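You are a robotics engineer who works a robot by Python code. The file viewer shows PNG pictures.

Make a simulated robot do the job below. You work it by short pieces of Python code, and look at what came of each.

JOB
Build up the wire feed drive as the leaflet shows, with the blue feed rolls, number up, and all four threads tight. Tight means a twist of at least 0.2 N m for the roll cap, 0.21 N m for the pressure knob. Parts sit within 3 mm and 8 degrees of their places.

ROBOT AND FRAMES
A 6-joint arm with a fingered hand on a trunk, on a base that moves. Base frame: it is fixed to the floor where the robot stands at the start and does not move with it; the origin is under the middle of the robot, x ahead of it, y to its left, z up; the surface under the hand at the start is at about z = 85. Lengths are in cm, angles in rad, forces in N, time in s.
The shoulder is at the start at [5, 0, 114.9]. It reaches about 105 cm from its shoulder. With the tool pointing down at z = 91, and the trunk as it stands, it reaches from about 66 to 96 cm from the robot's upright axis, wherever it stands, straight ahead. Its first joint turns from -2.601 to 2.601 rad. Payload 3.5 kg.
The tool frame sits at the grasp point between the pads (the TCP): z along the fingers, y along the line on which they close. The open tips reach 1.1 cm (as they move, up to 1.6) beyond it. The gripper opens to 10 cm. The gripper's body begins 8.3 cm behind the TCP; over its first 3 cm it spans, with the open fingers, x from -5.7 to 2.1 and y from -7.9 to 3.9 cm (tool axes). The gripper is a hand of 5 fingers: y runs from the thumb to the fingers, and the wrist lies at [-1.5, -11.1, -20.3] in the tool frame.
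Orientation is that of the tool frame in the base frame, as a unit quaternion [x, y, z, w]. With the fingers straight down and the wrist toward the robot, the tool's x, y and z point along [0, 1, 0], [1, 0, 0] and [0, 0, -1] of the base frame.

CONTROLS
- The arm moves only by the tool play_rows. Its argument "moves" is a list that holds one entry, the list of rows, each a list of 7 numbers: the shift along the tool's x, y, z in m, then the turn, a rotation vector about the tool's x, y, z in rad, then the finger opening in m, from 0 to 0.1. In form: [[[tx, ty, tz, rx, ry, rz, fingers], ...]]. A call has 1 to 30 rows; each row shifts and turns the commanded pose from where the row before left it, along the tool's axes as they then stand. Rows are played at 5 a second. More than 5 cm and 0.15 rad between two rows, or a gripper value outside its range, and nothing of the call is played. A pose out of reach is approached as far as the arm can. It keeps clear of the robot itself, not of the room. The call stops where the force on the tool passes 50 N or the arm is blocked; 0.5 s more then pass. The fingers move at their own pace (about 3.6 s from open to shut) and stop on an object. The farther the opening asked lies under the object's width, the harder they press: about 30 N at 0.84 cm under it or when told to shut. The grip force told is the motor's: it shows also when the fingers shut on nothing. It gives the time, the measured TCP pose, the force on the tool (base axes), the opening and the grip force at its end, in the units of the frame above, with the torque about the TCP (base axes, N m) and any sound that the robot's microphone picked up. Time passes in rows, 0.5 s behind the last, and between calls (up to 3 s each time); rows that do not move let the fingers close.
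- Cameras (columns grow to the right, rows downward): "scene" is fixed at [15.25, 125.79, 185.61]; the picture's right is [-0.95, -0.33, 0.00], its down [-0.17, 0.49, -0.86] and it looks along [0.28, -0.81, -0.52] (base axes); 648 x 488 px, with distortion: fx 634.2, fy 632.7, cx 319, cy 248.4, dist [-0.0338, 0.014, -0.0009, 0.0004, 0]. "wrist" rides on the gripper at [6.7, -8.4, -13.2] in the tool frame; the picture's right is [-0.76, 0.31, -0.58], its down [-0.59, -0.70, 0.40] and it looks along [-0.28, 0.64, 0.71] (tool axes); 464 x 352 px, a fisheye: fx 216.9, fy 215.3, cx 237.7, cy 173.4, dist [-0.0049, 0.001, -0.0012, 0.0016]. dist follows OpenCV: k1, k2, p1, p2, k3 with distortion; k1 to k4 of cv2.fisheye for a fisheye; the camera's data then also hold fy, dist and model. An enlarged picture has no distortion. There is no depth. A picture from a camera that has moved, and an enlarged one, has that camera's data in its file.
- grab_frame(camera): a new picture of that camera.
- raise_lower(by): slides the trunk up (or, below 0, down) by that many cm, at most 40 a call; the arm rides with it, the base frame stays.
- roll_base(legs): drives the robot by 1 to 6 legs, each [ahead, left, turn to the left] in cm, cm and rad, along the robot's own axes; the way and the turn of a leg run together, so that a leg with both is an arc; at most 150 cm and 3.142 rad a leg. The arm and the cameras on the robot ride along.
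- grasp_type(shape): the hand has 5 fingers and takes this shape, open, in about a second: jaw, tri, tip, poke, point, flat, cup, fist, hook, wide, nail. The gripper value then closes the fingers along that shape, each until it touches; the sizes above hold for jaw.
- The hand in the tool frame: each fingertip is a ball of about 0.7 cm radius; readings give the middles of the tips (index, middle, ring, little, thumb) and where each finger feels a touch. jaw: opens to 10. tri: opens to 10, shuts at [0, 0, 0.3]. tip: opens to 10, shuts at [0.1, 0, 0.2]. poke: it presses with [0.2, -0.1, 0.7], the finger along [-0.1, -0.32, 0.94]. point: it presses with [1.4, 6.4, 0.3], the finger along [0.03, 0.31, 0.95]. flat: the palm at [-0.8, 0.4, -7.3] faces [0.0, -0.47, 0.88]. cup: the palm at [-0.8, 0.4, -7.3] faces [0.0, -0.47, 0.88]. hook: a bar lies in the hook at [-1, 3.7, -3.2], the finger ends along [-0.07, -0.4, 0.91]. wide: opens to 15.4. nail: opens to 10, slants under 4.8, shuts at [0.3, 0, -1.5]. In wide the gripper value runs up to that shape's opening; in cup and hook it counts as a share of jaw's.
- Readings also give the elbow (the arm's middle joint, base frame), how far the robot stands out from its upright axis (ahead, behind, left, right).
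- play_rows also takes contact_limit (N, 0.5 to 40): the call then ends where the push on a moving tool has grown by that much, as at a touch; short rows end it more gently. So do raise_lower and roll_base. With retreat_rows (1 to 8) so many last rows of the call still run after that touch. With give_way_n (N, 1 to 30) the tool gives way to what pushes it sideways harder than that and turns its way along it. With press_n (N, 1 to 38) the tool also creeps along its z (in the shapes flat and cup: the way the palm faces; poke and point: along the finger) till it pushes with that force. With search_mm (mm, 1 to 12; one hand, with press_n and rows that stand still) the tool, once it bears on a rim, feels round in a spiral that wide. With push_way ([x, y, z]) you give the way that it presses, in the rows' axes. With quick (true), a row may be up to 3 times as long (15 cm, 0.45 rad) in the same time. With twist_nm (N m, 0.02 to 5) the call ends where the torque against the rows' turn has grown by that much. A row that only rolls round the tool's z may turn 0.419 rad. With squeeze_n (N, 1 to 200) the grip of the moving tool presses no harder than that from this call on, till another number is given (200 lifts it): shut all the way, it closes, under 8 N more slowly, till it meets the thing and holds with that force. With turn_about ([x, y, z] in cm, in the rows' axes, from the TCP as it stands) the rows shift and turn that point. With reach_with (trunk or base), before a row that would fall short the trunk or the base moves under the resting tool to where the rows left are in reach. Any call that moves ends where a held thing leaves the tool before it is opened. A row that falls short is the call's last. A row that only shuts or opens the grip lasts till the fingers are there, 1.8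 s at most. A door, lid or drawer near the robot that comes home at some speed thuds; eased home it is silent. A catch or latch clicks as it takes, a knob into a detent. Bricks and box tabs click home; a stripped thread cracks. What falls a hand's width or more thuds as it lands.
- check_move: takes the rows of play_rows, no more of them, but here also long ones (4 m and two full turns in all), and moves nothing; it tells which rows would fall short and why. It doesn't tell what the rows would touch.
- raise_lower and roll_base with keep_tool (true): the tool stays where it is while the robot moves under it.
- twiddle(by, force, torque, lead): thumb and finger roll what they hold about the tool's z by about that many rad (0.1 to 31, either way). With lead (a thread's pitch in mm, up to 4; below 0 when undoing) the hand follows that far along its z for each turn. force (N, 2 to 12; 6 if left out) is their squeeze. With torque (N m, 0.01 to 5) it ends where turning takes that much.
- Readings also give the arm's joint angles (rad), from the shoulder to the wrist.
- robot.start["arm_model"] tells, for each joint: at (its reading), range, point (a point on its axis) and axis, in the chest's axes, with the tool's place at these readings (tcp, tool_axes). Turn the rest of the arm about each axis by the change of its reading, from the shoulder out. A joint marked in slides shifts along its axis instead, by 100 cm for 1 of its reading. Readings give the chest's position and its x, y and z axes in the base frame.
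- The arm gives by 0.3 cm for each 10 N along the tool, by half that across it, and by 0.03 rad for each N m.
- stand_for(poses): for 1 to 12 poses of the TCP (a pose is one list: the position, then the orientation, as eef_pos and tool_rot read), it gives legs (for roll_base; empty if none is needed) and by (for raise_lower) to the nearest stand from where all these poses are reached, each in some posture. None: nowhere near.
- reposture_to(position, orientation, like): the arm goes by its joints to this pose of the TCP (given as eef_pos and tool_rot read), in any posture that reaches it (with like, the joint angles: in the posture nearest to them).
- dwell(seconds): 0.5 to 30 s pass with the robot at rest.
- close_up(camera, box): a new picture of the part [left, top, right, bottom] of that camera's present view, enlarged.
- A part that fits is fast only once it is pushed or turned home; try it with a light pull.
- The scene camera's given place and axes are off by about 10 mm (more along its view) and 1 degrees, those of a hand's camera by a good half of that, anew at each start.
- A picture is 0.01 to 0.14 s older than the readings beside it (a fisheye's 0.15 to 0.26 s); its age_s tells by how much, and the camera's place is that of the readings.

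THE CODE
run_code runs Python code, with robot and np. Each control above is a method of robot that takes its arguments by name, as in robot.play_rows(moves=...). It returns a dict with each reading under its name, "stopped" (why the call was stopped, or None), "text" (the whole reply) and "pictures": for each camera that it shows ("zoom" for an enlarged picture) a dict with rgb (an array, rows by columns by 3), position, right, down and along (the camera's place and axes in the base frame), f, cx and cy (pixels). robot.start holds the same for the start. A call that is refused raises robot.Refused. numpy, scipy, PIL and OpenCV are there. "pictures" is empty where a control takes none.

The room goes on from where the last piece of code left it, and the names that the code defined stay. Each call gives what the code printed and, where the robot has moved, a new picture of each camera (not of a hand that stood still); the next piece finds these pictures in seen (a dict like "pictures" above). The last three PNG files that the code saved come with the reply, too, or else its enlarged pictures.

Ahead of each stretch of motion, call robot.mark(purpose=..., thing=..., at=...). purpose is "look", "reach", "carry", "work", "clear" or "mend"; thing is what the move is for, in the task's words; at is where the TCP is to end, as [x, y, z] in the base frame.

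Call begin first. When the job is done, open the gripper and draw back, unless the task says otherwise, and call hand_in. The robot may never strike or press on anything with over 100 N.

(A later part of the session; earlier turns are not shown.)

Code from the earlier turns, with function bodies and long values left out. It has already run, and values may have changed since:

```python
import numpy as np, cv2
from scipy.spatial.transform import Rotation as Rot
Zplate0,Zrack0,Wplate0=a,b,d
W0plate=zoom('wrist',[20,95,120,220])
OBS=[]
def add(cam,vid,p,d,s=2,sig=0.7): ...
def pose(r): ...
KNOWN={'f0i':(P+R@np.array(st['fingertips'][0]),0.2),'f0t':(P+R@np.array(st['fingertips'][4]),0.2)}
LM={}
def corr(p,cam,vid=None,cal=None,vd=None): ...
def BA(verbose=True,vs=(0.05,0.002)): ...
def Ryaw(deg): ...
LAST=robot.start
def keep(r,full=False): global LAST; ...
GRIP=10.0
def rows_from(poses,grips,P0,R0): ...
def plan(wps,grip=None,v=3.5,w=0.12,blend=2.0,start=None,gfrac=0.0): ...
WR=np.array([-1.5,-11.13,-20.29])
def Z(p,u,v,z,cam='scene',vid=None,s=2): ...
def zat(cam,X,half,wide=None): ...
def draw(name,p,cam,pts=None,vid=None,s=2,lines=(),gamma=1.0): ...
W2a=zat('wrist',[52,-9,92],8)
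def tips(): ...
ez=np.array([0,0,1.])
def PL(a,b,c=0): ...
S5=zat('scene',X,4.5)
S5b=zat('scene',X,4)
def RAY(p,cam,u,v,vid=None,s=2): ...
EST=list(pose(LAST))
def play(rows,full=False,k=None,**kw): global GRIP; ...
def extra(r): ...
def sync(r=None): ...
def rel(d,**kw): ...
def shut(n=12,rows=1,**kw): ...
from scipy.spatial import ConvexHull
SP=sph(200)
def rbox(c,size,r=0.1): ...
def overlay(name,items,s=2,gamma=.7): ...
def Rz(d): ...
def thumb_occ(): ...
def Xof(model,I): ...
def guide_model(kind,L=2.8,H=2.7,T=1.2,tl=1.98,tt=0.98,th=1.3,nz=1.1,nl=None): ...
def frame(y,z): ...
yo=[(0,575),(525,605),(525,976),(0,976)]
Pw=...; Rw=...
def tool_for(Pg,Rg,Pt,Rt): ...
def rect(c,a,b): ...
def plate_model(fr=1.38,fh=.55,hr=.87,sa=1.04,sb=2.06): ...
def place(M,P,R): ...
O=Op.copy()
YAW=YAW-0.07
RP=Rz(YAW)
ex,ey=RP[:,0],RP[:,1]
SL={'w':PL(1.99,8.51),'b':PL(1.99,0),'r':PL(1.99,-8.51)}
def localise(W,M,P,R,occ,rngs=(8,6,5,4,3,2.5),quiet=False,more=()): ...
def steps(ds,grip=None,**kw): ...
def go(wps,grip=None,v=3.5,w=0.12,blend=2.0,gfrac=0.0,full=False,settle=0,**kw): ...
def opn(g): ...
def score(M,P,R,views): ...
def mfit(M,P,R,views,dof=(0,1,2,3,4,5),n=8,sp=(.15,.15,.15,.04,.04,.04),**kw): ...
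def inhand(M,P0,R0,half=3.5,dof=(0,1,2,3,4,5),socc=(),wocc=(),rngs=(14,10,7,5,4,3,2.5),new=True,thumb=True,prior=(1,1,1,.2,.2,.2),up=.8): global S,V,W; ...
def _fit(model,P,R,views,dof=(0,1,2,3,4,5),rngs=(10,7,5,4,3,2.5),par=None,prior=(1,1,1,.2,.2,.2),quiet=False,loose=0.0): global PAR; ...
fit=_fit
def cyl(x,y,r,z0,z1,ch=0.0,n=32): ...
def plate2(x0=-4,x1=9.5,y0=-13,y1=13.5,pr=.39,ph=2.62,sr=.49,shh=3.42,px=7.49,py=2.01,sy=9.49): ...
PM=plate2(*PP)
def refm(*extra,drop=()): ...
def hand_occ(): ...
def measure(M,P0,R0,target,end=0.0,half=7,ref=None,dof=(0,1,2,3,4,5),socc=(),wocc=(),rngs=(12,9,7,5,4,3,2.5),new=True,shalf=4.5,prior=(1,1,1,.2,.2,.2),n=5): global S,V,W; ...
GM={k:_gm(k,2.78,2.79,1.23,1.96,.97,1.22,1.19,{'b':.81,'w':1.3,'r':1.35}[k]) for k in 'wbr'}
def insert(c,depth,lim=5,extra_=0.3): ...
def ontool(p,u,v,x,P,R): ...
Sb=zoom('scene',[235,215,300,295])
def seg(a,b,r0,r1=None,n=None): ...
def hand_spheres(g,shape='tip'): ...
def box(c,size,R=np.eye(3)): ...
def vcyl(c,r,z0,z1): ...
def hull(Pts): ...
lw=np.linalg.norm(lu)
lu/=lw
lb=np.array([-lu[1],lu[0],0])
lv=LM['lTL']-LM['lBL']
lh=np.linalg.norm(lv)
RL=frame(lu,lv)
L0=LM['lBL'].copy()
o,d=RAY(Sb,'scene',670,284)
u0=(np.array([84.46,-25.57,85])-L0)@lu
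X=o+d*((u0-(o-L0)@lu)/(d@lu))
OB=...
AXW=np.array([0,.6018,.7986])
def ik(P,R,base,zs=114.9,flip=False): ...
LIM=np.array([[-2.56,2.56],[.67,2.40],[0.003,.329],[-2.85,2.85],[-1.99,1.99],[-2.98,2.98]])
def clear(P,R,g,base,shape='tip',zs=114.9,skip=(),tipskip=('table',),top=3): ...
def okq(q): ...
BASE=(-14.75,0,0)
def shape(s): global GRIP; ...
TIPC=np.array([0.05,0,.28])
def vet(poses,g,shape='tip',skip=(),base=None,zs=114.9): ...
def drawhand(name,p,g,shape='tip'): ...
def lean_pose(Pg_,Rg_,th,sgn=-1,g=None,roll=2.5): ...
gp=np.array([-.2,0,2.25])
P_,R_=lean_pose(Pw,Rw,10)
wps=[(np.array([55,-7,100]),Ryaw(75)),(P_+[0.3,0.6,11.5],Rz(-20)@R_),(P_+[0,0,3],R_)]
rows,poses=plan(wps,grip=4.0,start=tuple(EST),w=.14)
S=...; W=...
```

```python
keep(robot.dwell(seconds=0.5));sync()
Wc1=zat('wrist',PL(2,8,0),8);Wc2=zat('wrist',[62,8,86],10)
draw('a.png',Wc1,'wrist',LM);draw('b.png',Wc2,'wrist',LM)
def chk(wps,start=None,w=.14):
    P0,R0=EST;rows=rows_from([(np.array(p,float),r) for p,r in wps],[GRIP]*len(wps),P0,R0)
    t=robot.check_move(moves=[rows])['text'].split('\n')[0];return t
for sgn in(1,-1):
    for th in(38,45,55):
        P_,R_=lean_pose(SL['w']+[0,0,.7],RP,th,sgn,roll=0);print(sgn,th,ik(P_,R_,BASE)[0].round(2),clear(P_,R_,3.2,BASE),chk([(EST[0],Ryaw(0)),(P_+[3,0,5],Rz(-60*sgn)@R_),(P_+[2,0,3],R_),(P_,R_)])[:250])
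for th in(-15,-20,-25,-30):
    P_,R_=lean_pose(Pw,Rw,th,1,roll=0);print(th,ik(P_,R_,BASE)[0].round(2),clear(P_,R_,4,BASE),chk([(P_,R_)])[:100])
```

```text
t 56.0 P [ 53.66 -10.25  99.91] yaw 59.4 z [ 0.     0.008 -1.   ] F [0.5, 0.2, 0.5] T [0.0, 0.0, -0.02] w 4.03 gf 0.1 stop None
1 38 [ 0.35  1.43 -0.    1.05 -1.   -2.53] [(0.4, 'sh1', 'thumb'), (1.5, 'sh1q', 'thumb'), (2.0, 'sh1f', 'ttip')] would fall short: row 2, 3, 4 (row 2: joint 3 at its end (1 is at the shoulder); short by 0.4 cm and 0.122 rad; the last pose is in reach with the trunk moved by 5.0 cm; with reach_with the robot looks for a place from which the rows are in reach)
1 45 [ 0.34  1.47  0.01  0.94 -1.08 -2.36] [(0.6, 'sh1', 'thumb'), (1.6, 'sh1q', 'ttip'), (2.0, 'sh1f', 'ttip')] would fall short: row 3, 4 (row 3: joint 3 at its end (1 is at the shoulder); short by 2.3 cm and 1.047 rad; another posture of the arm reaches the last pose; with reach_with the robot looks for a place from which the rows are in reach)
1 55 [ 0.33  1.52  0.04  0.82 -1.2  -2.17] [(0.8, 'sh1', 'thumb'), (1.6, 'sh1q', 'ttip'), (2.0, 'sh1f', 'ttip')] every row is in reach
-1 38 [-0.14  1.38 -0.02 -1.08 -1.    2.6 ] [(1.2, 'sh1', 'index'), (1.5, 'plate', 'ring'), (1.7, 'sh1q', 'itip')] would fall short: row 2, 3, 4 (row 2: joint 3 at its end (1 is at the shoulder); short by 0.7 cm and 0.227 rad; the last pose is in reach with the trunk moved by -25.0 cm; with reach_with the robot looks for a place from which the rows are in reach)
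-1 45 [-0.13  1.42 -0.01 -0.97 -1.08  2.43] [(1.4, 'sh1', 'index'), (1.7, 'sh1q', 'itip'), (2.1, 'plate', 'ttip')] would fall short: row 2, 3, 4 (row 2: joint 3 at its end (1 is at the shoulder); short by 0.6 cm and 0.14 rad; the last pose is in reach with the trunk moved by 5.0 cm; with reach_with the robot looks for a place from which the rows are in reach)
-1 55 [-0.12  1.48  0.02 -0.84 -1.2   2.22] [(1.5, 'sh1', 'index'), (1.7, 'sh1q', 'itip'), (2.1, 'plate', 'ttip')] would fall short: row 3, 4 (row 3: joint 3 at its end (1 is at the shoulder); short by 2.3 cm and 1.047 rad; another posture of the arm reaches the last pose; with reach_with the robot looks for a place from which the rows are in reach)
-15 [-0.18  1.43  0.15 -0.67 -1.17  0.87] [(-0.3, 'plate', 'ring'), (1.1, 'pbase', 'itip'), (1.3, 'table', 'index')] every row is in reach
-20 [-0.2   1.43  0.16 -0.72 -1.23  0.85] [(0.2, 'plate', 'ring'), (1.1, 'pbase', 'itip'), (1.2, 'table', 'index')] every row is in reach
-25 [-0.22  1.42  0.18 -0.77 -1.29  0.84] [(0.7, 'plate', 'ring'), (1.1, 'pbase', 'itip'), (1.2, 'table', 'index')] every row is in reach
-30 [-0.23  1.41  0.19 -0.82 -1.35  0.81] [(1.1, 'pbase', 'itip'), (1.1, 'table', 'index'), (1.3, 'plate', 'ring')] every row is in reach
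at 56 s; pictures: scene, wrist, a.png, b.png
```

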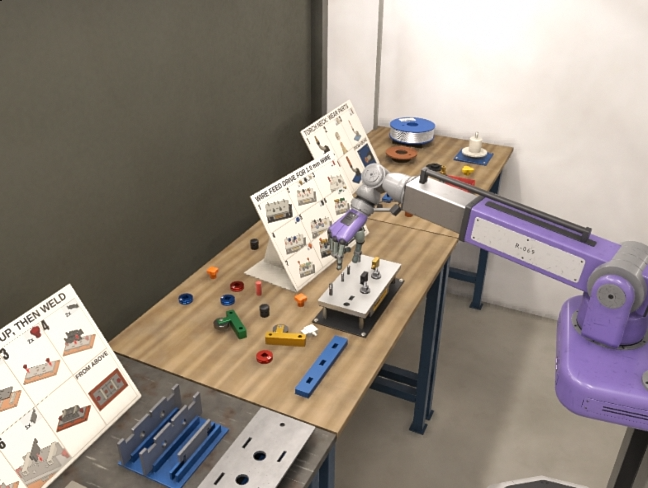

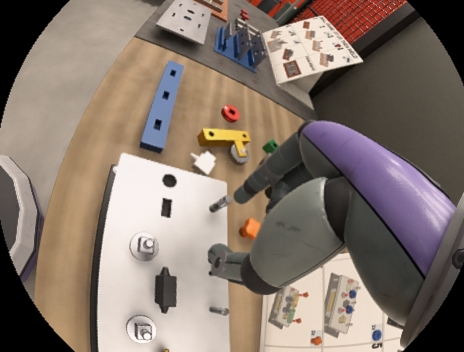

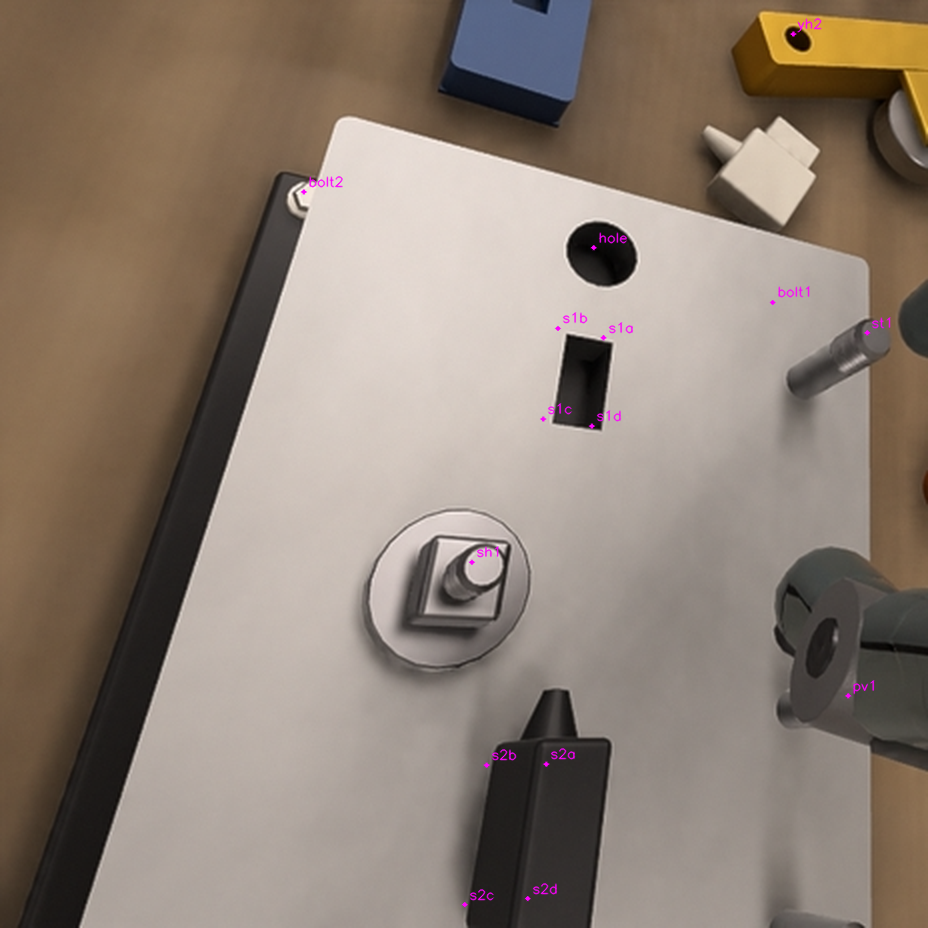

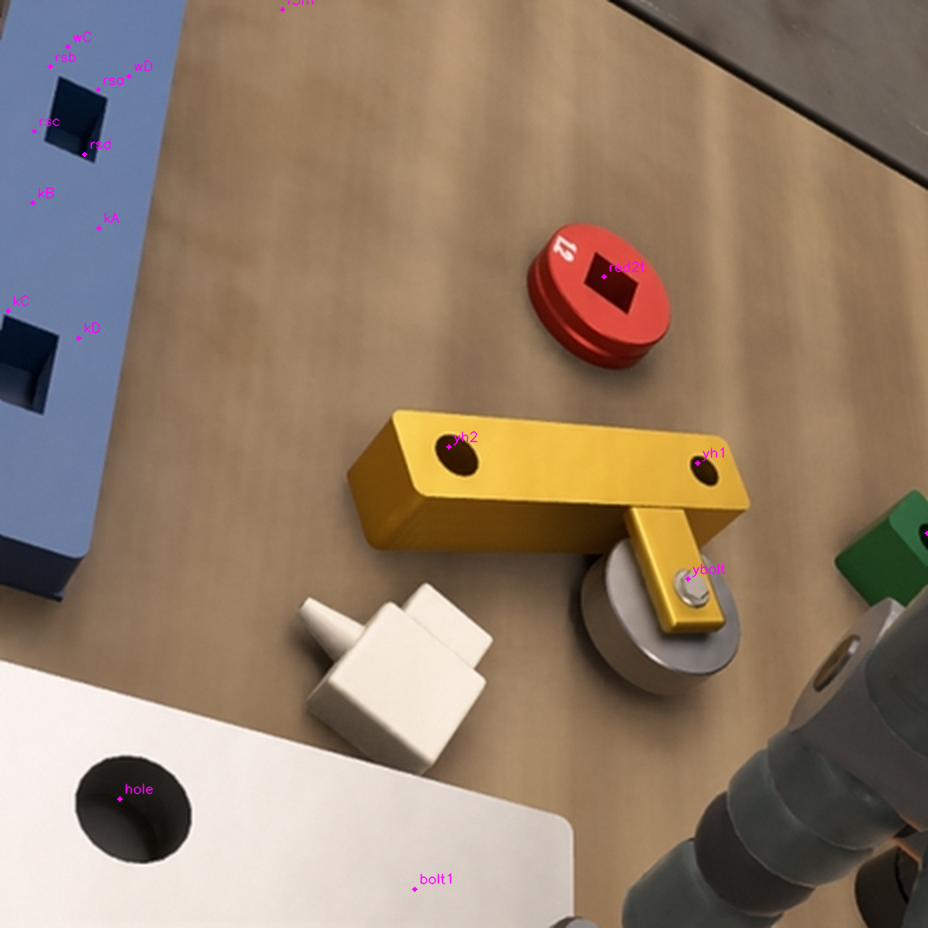

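```python
add('wrist','w6',Wc1,dict(hole=(601,254),s1a=(613,343),s1b=(566,333),s1c=(552,423),s1d=(602,431),sh1=(484,564),st1=(875,336)))
add('wrist','w6',Wc2,dict(red2t=(611,283),yh2=(457,455),yh1=(704,470),ybolt=(695,585),rsa=(107,97),rsb=(59,75),rsc=(44,140),rsd=(95,163)))
KNOWN.pop('rsa')
# the wrist views of fingertips fix the camera in the hand: keep them apart from pose noise
for i,o in enumerate(OBS):
    if o[0]=='wrist' and o[3][0]=='f' and not o[3].endswith('_h'):
        OBS[i]=('wrist','hand')+(o[2],o[3]+'_h')+o[4:];KNOWN[o[3]+'_h']=(KNOWN[o[3]][0],0.06)
for n in('f2i','f2m','f2t','f3i','f3m','f3t'): KNOWN[n]=(KNOWN[n][0],0.15)
sd=BA(vs=(0.08,0.002))
def refit_plate():
    global O,YAW,RP,ex,ey,SL
    O=(LM['sh1']+LM['sh2'])/2;O[2]=LM['hole'][2]
    VP=[(corr(W2a,'wrist','w2'),[]),(corr(Zplate0,'scene'),[]),(corr(W0plate,'wrist','w0'),[]),(corr(S5,'scene'),[])]
    O,R_=fit(PM,O,RP,VP,dof=(0,1,2,5),rngs=(4,3,2.5,2));YAW+=Rot.from_matrix(RP.T@R_).as_rotvec(degrees=True)[2];RP=Rz(YAW);ex,ey=RP[:,0],RP[:,1]
    SL={'w':PL(1.99,8.51),'b':PL(1.99,0),'r':PL(1.99,-8.51)};print('O',O,YAW)
print(O);refit_plate()
Bk=place([GM['b'][0]]+GM['b'][2:],SL['b'],RP);Br=place([GM['r'][0],GM['r'][2]],SL['r'],RP)
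Pw,Rw=fit(GM['w'],Pw,Rw,[(corr(S5b,'scene'),[yo]),(corr(Wc2,'wrist','w6'),[place(PM,O,RP)[6]])],dof=(0,1,2,5));print(Pw,Rw[:,1])
for n in('red2t','yh1','rsa','blue1t','cap2t','pint','knob2t'): print(n,LM[n])
for yw in(46,20,0,-20):
  Rg_=frame(-Ryaw(yw)[:,1],Ryaw(yw)[:,0]);Pg_=np.array([61,22,85.6])-Rg_@[0,0,2.25]
  P_,R_=lean_pose(Pg_,Rg_,52,-1,roll=0);P1,R1=lean_pose(Pg_,Rg_,-27,1,roll=0)
  print(yw,'set',ik(P1,R1,BASE)[0].round(2),clear(P1,R1,4,BASE),'regrip',ik(P_,R_,BASE)[0].round(2),clear(P_,R_,4,BASE),chk([(P1+[0,0,10],Ryaw(-40)),(P1,R1),(P1+[0,0,5],Ryaw(-40)),(P_,R_)])[:150])
```

```text
scene [ 0.048 -0.233 -0.53   0.017  0.004 -0.003] [0.311 0.214 0.315 0.001 0.002 0.001]
wrist [ 0.412 -0.034  1.062  0.006 -0.006  0.007] [0.061 0.074 0.099 0.002 0.001 0.001]
hand [-0.024 -0.032  0.004 -0.     0.    -0.   ]
w0 [-0.002  0.002 -0.024 -0.001 -0.    -0.   ]
w1 [ 0.016 -0.014  0.028 -0.001  0.     0.   ]
w2 [ 0.041  0.031 -0.02   0.001  0.    -0.002]
w3 [-0.018 -0.043 -0.032 -0.    -0.     0.   ]
w5 [-0.011 -0.054  0.024  0.001 -0.     0.001]
w6 [-0.092  0.05   0.021  0.001  0.001  0.001]
rms 0.6003506749362387 []
[ 48.168 -15.137  91.543]
fit n 1662 inl 0.93 med 0.25 bias 0.0 shift [0. 0. 0.] par []
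O [ 48.197 -15.091  91.546] -7.086044045654827
fit n 190 inl 0.72 med 0.42 bias -0.04 shift [0. 0. 0.] par []
[59.996  3.677 85.705] [ 0.827 -0.562  0.   ]
red2t [66.317 16.249 86.238]
yh1 [67.474  9.659 87.417]
rsa [52.487 15.467 86.834]
blue1t [96.861  0.444 86.237]
cap2t [73.449 -0.628 87.721]
pint [78.932 -9.183 88.992]
knob2t [65.878 -8.071 87.851]
46 set [-0.28  1.46  0.4   0.02 -2.24  2.47] [(1.2, 'table', 'index'), (4.1, 'rack', 'itip'), (4.2, 'red2t', 'index')] regrip [-0.44  1.31  0.12 -0.94 -0.48 -0.02] [(0.7, 'table', 'index'), (0.9, 'rack', 'thumb'), (5.3, 'red2t', 'ttip')] would fall short: row 2, 3 (row 2: joint 3, 5 at its end (1 is at the shoulder); short by 4.2 cm and 0.698 rad; another posture of the arm reaches the
20 set [-0.21  1.45  0.39  0.34 -2.16  2.93] [(1.2, 'table', 'index'), (3.3, 'rack', 'itip'), (3.6, 'red2t', 'thumb')] regrip [-0.53  1.34  0.18 -1.1  -0.96  0.37] [(0.7, 'table', 'index'), (0.9, 'rack', 'thumb'), (4.6, 'red2t', 'itip')] would fall short: row 2, 3 (row 2: joint 3, 5 at its end (1 is at the shoulder); short by 4.6 cm and 0.995 rad; another posture of the arm reaches the
0 set [-0.17  1.45  0.36  0.54 -2.03 -3.04] [(1.2, 'table', 'index'), (2.4, 'red2t', 'thumb'), (2.8, 'rack', 'index')] regrip [-0.56  1.36  0.24 -1.09 -1.29  0.53] [(0.7, 'table', 'index'), (1.2, 'rack', 'thumb'), (3.7, 'red2t', 'itip')] would fall short: row 2, 3 (row 2: joint 3, 5 at its end (1 is at the shoulder); short by 4.5 cm and 1.169 rad; another posture of the arm reaches the
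-20 set [-0.14  1.44  0.32  0.67 -1.85 -2.76] [(1.2, 'table', 'index'), (1.5, 'red2t', 'thumb'), (2.3, 'rack', 'index')] regrip [-0.55  1.38  0.3  -1.04 -1.59  0.68] [(0.7, 'table', 'index'), (1.9, 'rack', 'thumb'), (2.9, 'red2t', 'itip')] would fall short: row 2, 3 (row 2: joint 3, 5 at its end (1 is at the shoulder); short by 4.8 cm and 1.379 rad; another posture of the arm reaches the
at 56 s; pictures: scene, wrist
```

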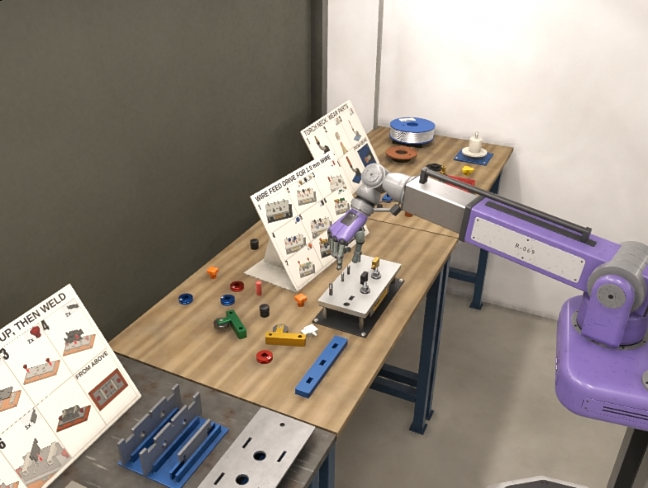

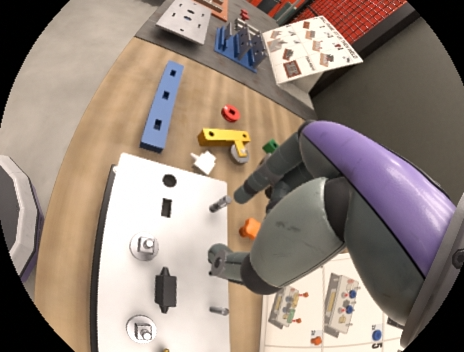

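```python
print(LAST['fingertips'])
class NoGo(Exception): pass
def go(wps,grip=None,v=3.5,w=0.12,blend=2.0,gfrac=0.0,full=False,settle=0,**kw):
    rows,_=plan(wps,grip,v,w,blend,start=tuple(EST),gfrac=gfrac)
    if len(rows)>30:
        _,ps=plan(wps,grip,v,w,blend,start=tuple(EST));ps=ps[::-2][::-1];cr=rows_from(ps,[GRIP]*len(ps),*EST)
    else: cr=rows
    t=robot.check_move(moves=[cr])['text'].split('\n')[0]
    if not t.startswith('every row'): raise NoGo(t)
    return play(rows+[[0,0,0,0,0,0,rows[-1][6]]]*settle,full,**kw)
def vgo(wps,g,shape_='tip',skip=(),minc=0.2,**kw):
    _,poses=plan(wps,None,kw.get('v',3.5),kw.get('w',.12),kw.get('blend',2.0),start=tuple(EST))
    c=LAST['chest position'];b=(c[0],c[1],LAST['robot x, y, heading'][2])
    if not vet(poses,g,shape_,skip,b,c[2]): raise NoGo('clearance')
    return go(wps,**kw)
TIPC=np.array([0.0,-.12,.35]);gp=np.array([-.2,0,2.28])
P_,R_=lean_pose(Pw,Rw,-28,1,roll=0)
vgo([(P_+[0,1,13],Rz(15)@R_),(P_+[0,0.5,5],R_),(P_+[0,0,2.2],R_)],4,w=.14,settle=2,full=True)
S=zat('scene',Pw+Rw@[0,0,2]+[0,0,1],5);W=zat('wrist',Pw+Rw@[0,0,2]+[0,0,1],5)
def balls():
    t=tips();return [t['i']+.66*SP,t['t']+.76*SP]+([t['m']+.68*SP] if LAST['shape']=='tri' else [])
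I3=np.eye(3);Z3=np.zeros(3)
overlay('a.png',[(corr(S,'scene'),[(GM['w'],Pw,Rw,[]),(balls(),Z3,I3,[])])]);overlay('b.png',[(corr(W,'wrist'),[(GM['w'],Pw,Rw,[]),(balls(),Z3,I3,[])])])
```

```text
[[-0.02, 2.65, 0.35], [-0.89, -1.25, -3.14], [-2.45, -1.72, -4.12], [-3.27, -1.63, -4.87], [0.01, -2.73, 0.32]]
q min [-0.23  1.45  0.09 -0.79 -1.48 -1.32] max [ 0.33  1.67  0.18  0.62 -1.05  0.8 ] step [0.07 0.05 0.02 0.18 0.11 0.22] ok True
clear [(2.2, 'plate', 'ring', 14), (2.4, 'pbase', 'itip', 14), (3.3, 'yarm', 'thumb', 14), (3.6, 'st1', 'itip', 2)] 15 rows
t 60.4 P [58.74  1.7  88.31] yaw -34.2 z [-0.266 -0.397 -0.878] F [-0.1, -0.2, -0.5] T [-0.01, 0.03, -0.03] w 4.05 gf 0.0 stop None
   meas-cmd [-0.166 -0.16  -0.104]
   ['mean force: [0.1, -0.17, 0.09]', 'fingertips: [[-0.02, 2.65, 0.35], [-0.89, -1.25, -3.14], [-2.45, -1.72, -4.12], [-3.27, -1.63, -4.87], [0.01, -2.73, 0.32]]', 'joint angles: [-0.229, 1.449, 0.0, 0.183, -0.803, -1.356, 0.801]', "joints allow a turn about the tool's z of: [1.047, -1.745]"]
at 60 s; pictures: scene, wrist, a.png, b.png
```

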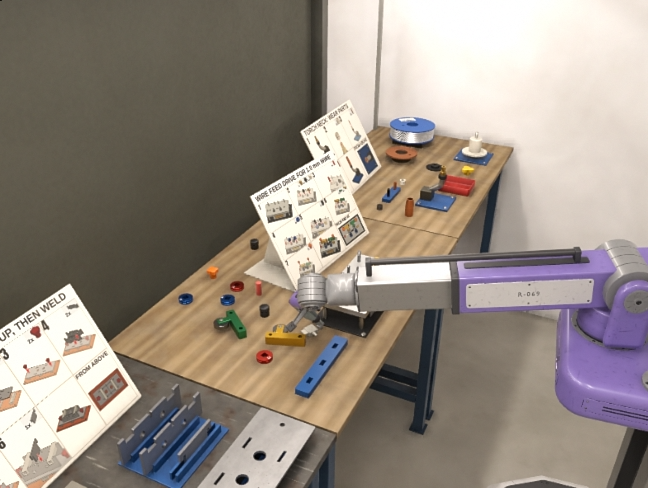

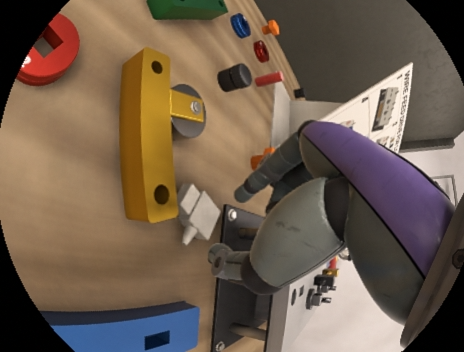

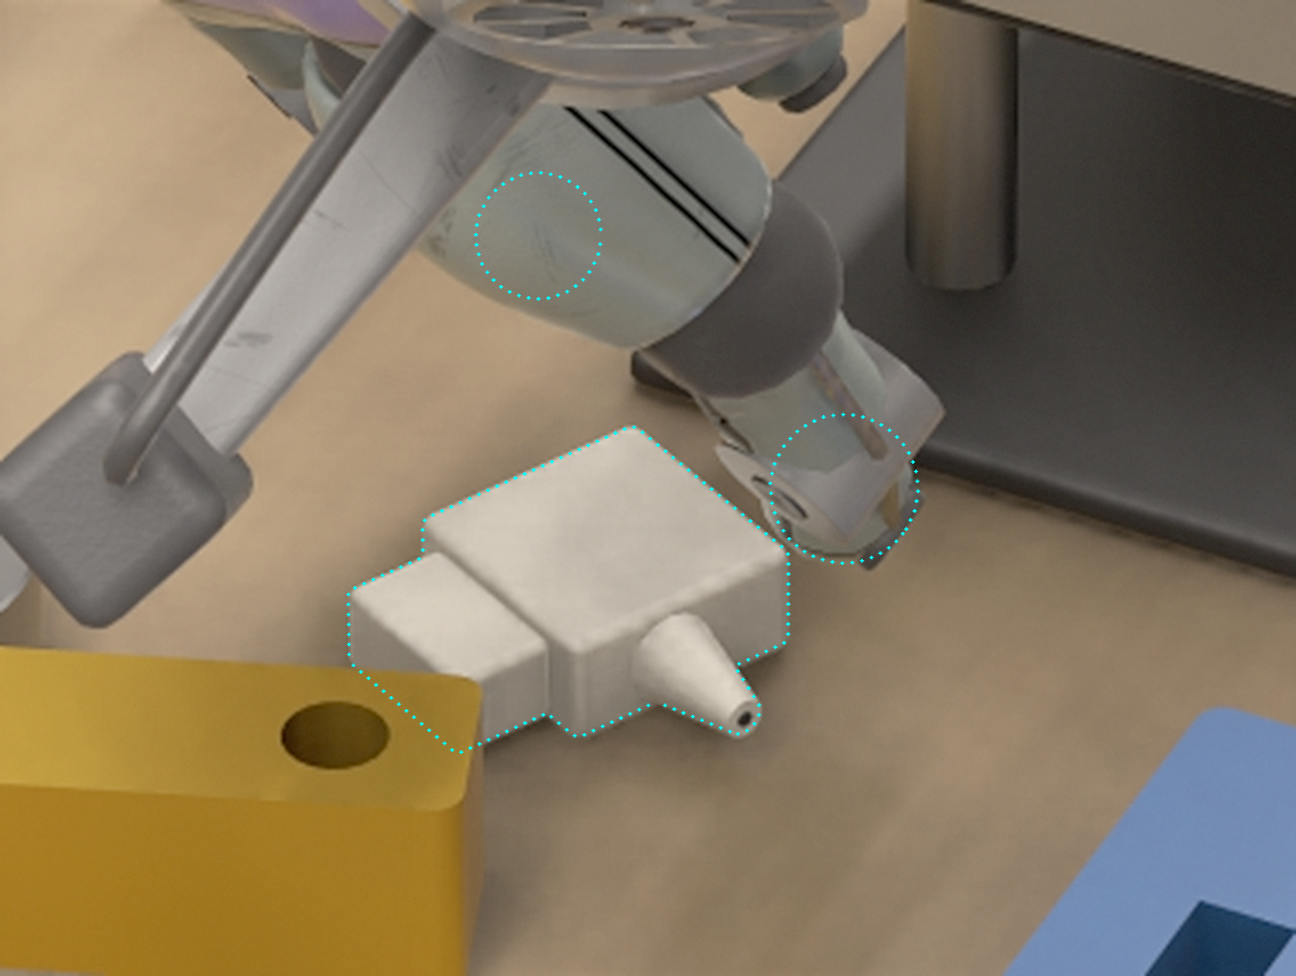

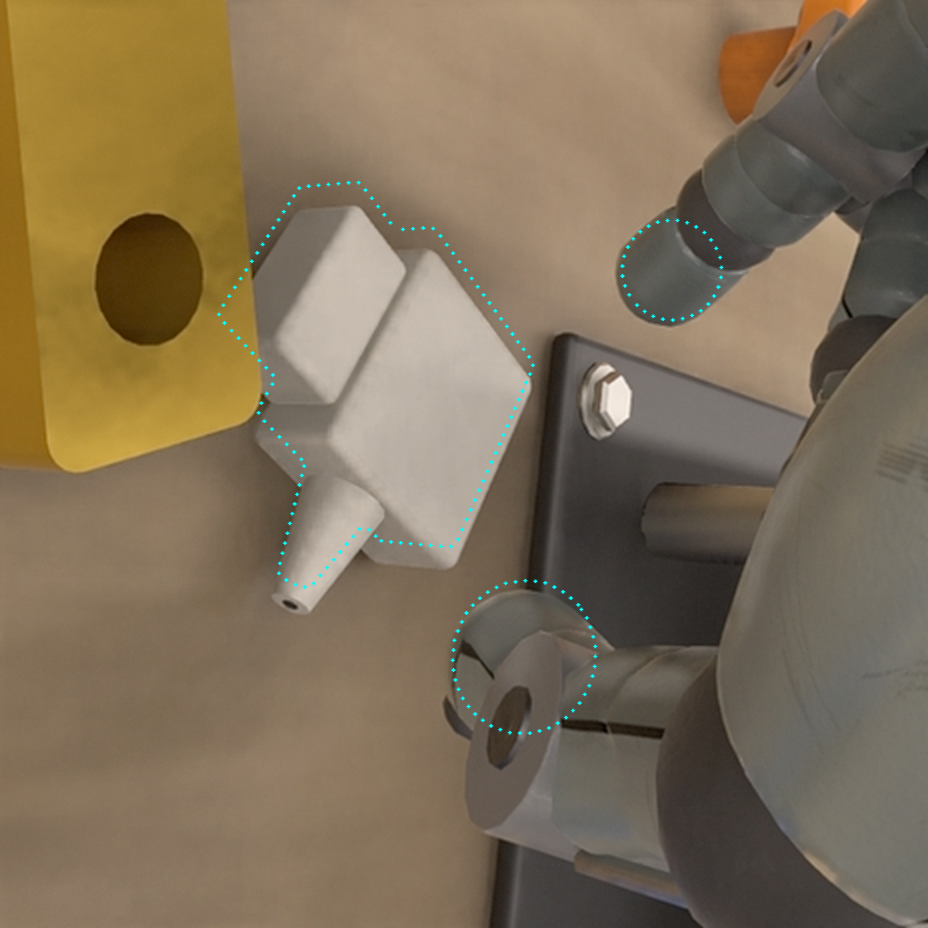

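```python
TIPC=np.array([0,0,.34])
V=[(corr(W,'wrist'),[[(0,0),(225,0),(268,430),(0,480)]])]
Pa,Ra=mfit(GM['w'],Pw-Rw[:,1]*.2,Rw,V,dof=(0,1,2,5),prior=(.3,.3,.05,1,1,.03),n=4);print(Pa-Pw,Ra[:,1])
P_,R_=lean_pose(Pa,Rw,-28,1,roll=0);P_=P_+EST[0]-pose(LAST)[0]
go([(P_+[0,0,.9],R_),(P_+[0,0,.3],R_)],v=1,blend=.3)
steps([[0,0,-.1]]*5,contact_limit=2,full=True)
S=zat('scene',Pw+Rw@[0,0,2],4);W=zat('wrist',Pw+Rw@[0,0,2],4)
V=[(corr(W,'wrist'),thumb_occ()+[rbox((LM['yh1']+LM['yh2'])/2*0,[1,1,1])*0+np.vstack([LM['yh2']])+0*SP[:1]][:0])]
Pa,Ra=mfit(GM['w'][::2],Pa,Rw,V,dof=(0,1,2,5),prior=(.3,.3,.05,1,1,.03),n=4);t=tips();print([Ra.T@(t[k]-Pa) for k in 'it'])
overlay('a.png',[(corr(S,'scene'),[(GM['w'],Pw,Rw,[]),(balls(),Z3,I3,[])])]);overlay('b.png',[(corr(W,'wrist'),[(GM['w'],Pa,Ra,[]),(balls(),Z3,I3,[])])])
```

```text
score 0.84
[-0.265  0.006  0.001] [ 0.826 -0.564  0.   ]
t 61.6 P [58.59  1.97 86.55] yaw -34.3 z [-0.271 -0.389 -0.881] F [-0.1, -0.4, -0.2] T [0.04, -0.03, 0.0] w 4.05 gf 0.0 stop None
   meas-cmd [-0.065 -0.072 -0.028]
t 63.3 P [58.68  1.92 86.22] yaw -34.3 z [-0.271 -0.389 -0.881] F [-0.5, 0.0, -0.4] T [-0.02, -0.01, 0.02] w 4.13 gf 0.0 stop stopped in row 5: the force on the tool changed by as much as was asked; the commanded pose now lies on the row's line, as far along as the tool got
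   meas-cmd [ 0.031 -0.115  0.144]
   ['fingertips: [[-0.02, 2.65, 0.35], [-0.89, -1.25, -3.14], [-2.45, -1.72, -4.12], [-3.27, -1.63, -4.87], [0.01, -2.73, 0.32]]', 'joint angles: [-0.23, 1.419, 0.0, 0.183, -0.799, -1.337, 0.822]', "joints allow a turn about the tool's z of: [1.222, -1.745]", "stopped in row 5: the force on the tool changed by as much as was asked; the commanded pose now lies on the row's line, as far along as the tool got"]
  score 0.59
[array([-0.073,  2.777,  2.509]), array([-0.11 , -2.603,  2.481])]
at 63 s; pictures: scene, wrist, a.png, b.png
```

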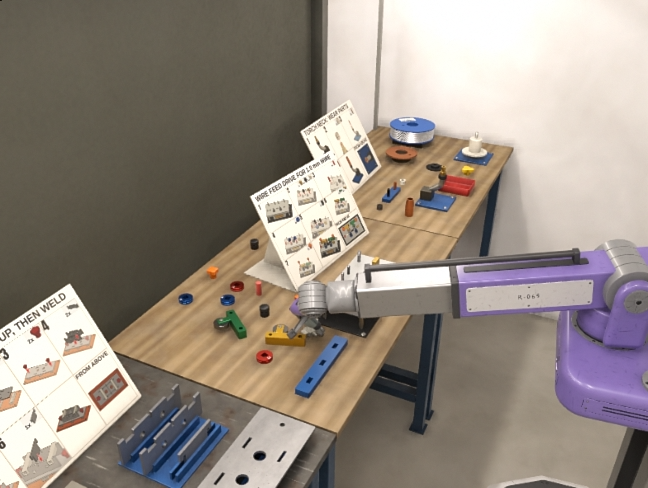

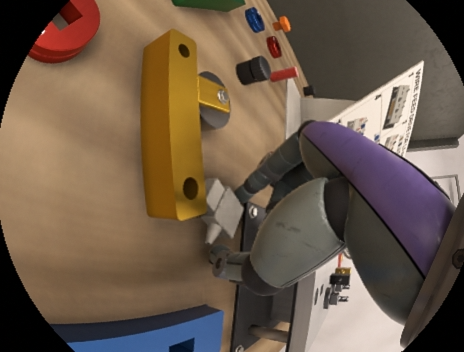

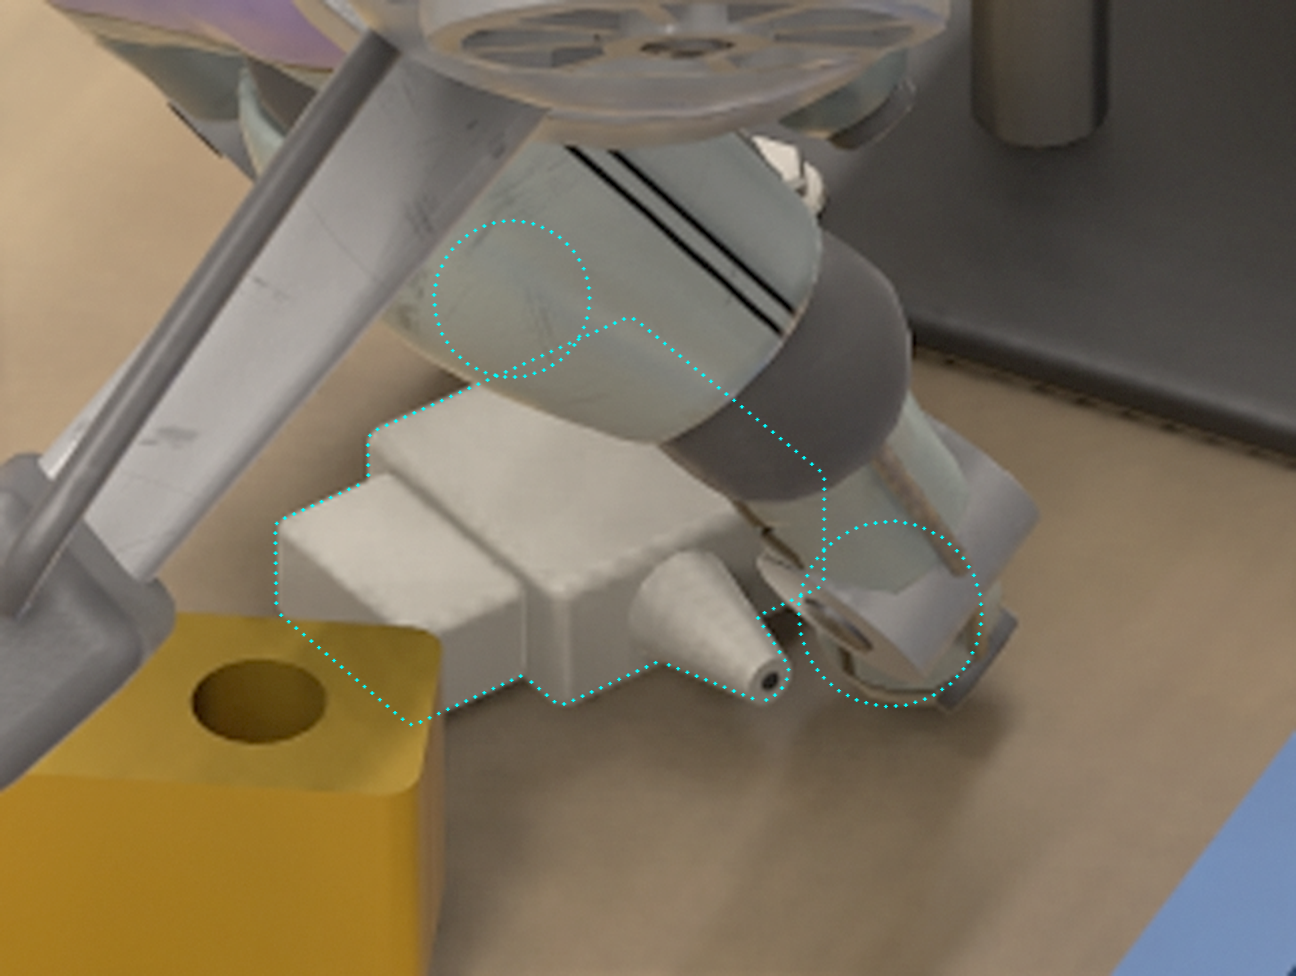

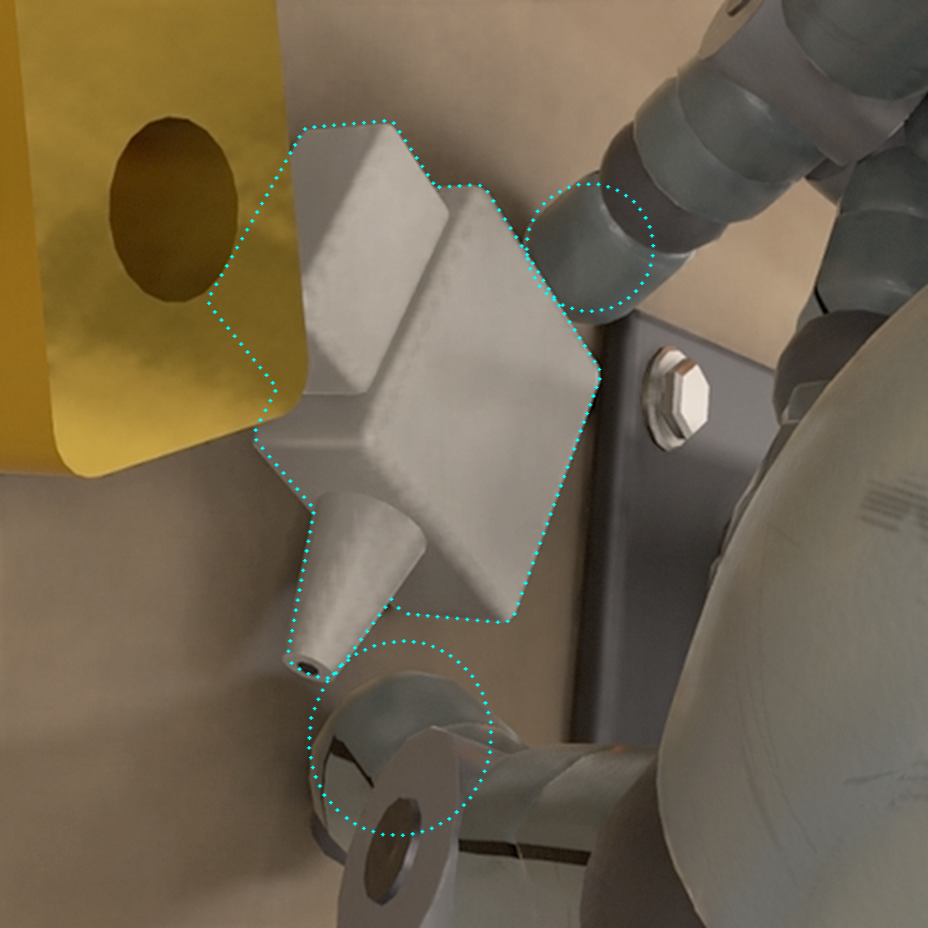

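```python
print([Rw.T@(t[k]-Pw) for k in 'it'])
steps([-Rw[:,2]*.17+[0,0,.03]])
shut(5)
Wcap=zat('wrist',[90.6,-32.7,86.5],6)
rel([0,0,.6],v=.3,full=True,settle=1)
S=zat('scene',Pw+Rw@[0,0,2],4);W=zat('wrist',Pw+Rw@[0,0,2],4)
V=[(corr(W,'wrist'),thumb_occ())]
Pa,Ra=mfit(GM['w'],Pa+[0,0,.6],Rw,V,n=6);t=tips();print([Ra.T@(t[k]-Pa) for k in 'it'],Rot.from_matrix(Rw.T@Ra).as_rotvec(degrees=True))
overlay('a.png',[(corr(S,'scene'),[(GM['w'],Pw+[0,0,.6],Rw,[])])]);overlay('b.png',[(corr(W,'wrist'),[(GM['w'],Pa,Ra,[]),(balls(),Z3,I3,[])])]);draw('c.png',Wcap,'wrist',dict(c=Z(Sb,488,313,87.72)))
```

```text
[array([-0.204,  2.548,  2.383]), array([-0.242, -2.832,  2.33 ])]
t 63.7 P [58.65  2.11 86.29] yaw -34.3 z [-0.271 -0.389 -0.881] F [0.6, 0.1, -0.3] T [-0.01, 0.03, -0.01] w 4.14 gf 0.3 stop None
   meas-cmd [-0.126  0.049  0.04 ]
t 65.3 P [58.66  2.12 86.3 ] yaw -34.3 z [-0.271 -0.389 -0.881] F [0.1, -0.4, 0.3] T [-0.01, 0.01, 0.03] w 2.93 gf 3.0 stop None
   meas-cmd [-0.103  0.054  0.046]
   ['mean force: [0.02, 0.01, 0.34]', 'fingertips: [[0.04, 1.74, 0.22], [-0.92, -1.49, -3.92], [-2.29, -1.77, -4.65], [-3.25, -1.71, -5.61], [0.09, -2.08, 0.29]]', 'touch: [[0.12, 1.29, 0.29], -, -, -, [0.07, -1.54, 0.38]]', 'joint angles: [-0.232, 1.421, 0.0, 0.185, -0.799, -1.339, 0.822]', "joints allow a turn about the tool's z of: [1.222, -1.745]"]
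t 66.5 P [58.69  2.13 86.89] yaw -34.3 z [-0.271 -0.389 -0.881] F [-0.1, 0.2, 0.8] T [-0.01, 0.02, 0.01] w 3.03 gf 3.2 stop None
   meas-cmd [-0.063  0.059  0.031]
   ['fingertips: [[0.04, 1.74, 0.22], [-0.92, -1.49, -4.06], [-2.29, -1.79, -4.81], [-3.25, -1.71, -5.61], [0.09, -2.08, 0.29]]', 'touch: [[0.05, 1.35, 0.25], -, -, -, [-0.02, -1.54, 0.34]]', 'joint angles: [-0.232, 1.429, 0.0, 0.185, -0.798, -1.346, 0.815]', "joints allow a turn about the tool's z of: [1.047, -1.745]"]
  score 0.70
[array([-0.108,  1.882,  2.325]), array([-0.122, -1.939,  2.336])] [ 0.469 -1.368  1.222]
at 67 s; pictures: scene, wrist, a.png, b.png, c.png
```

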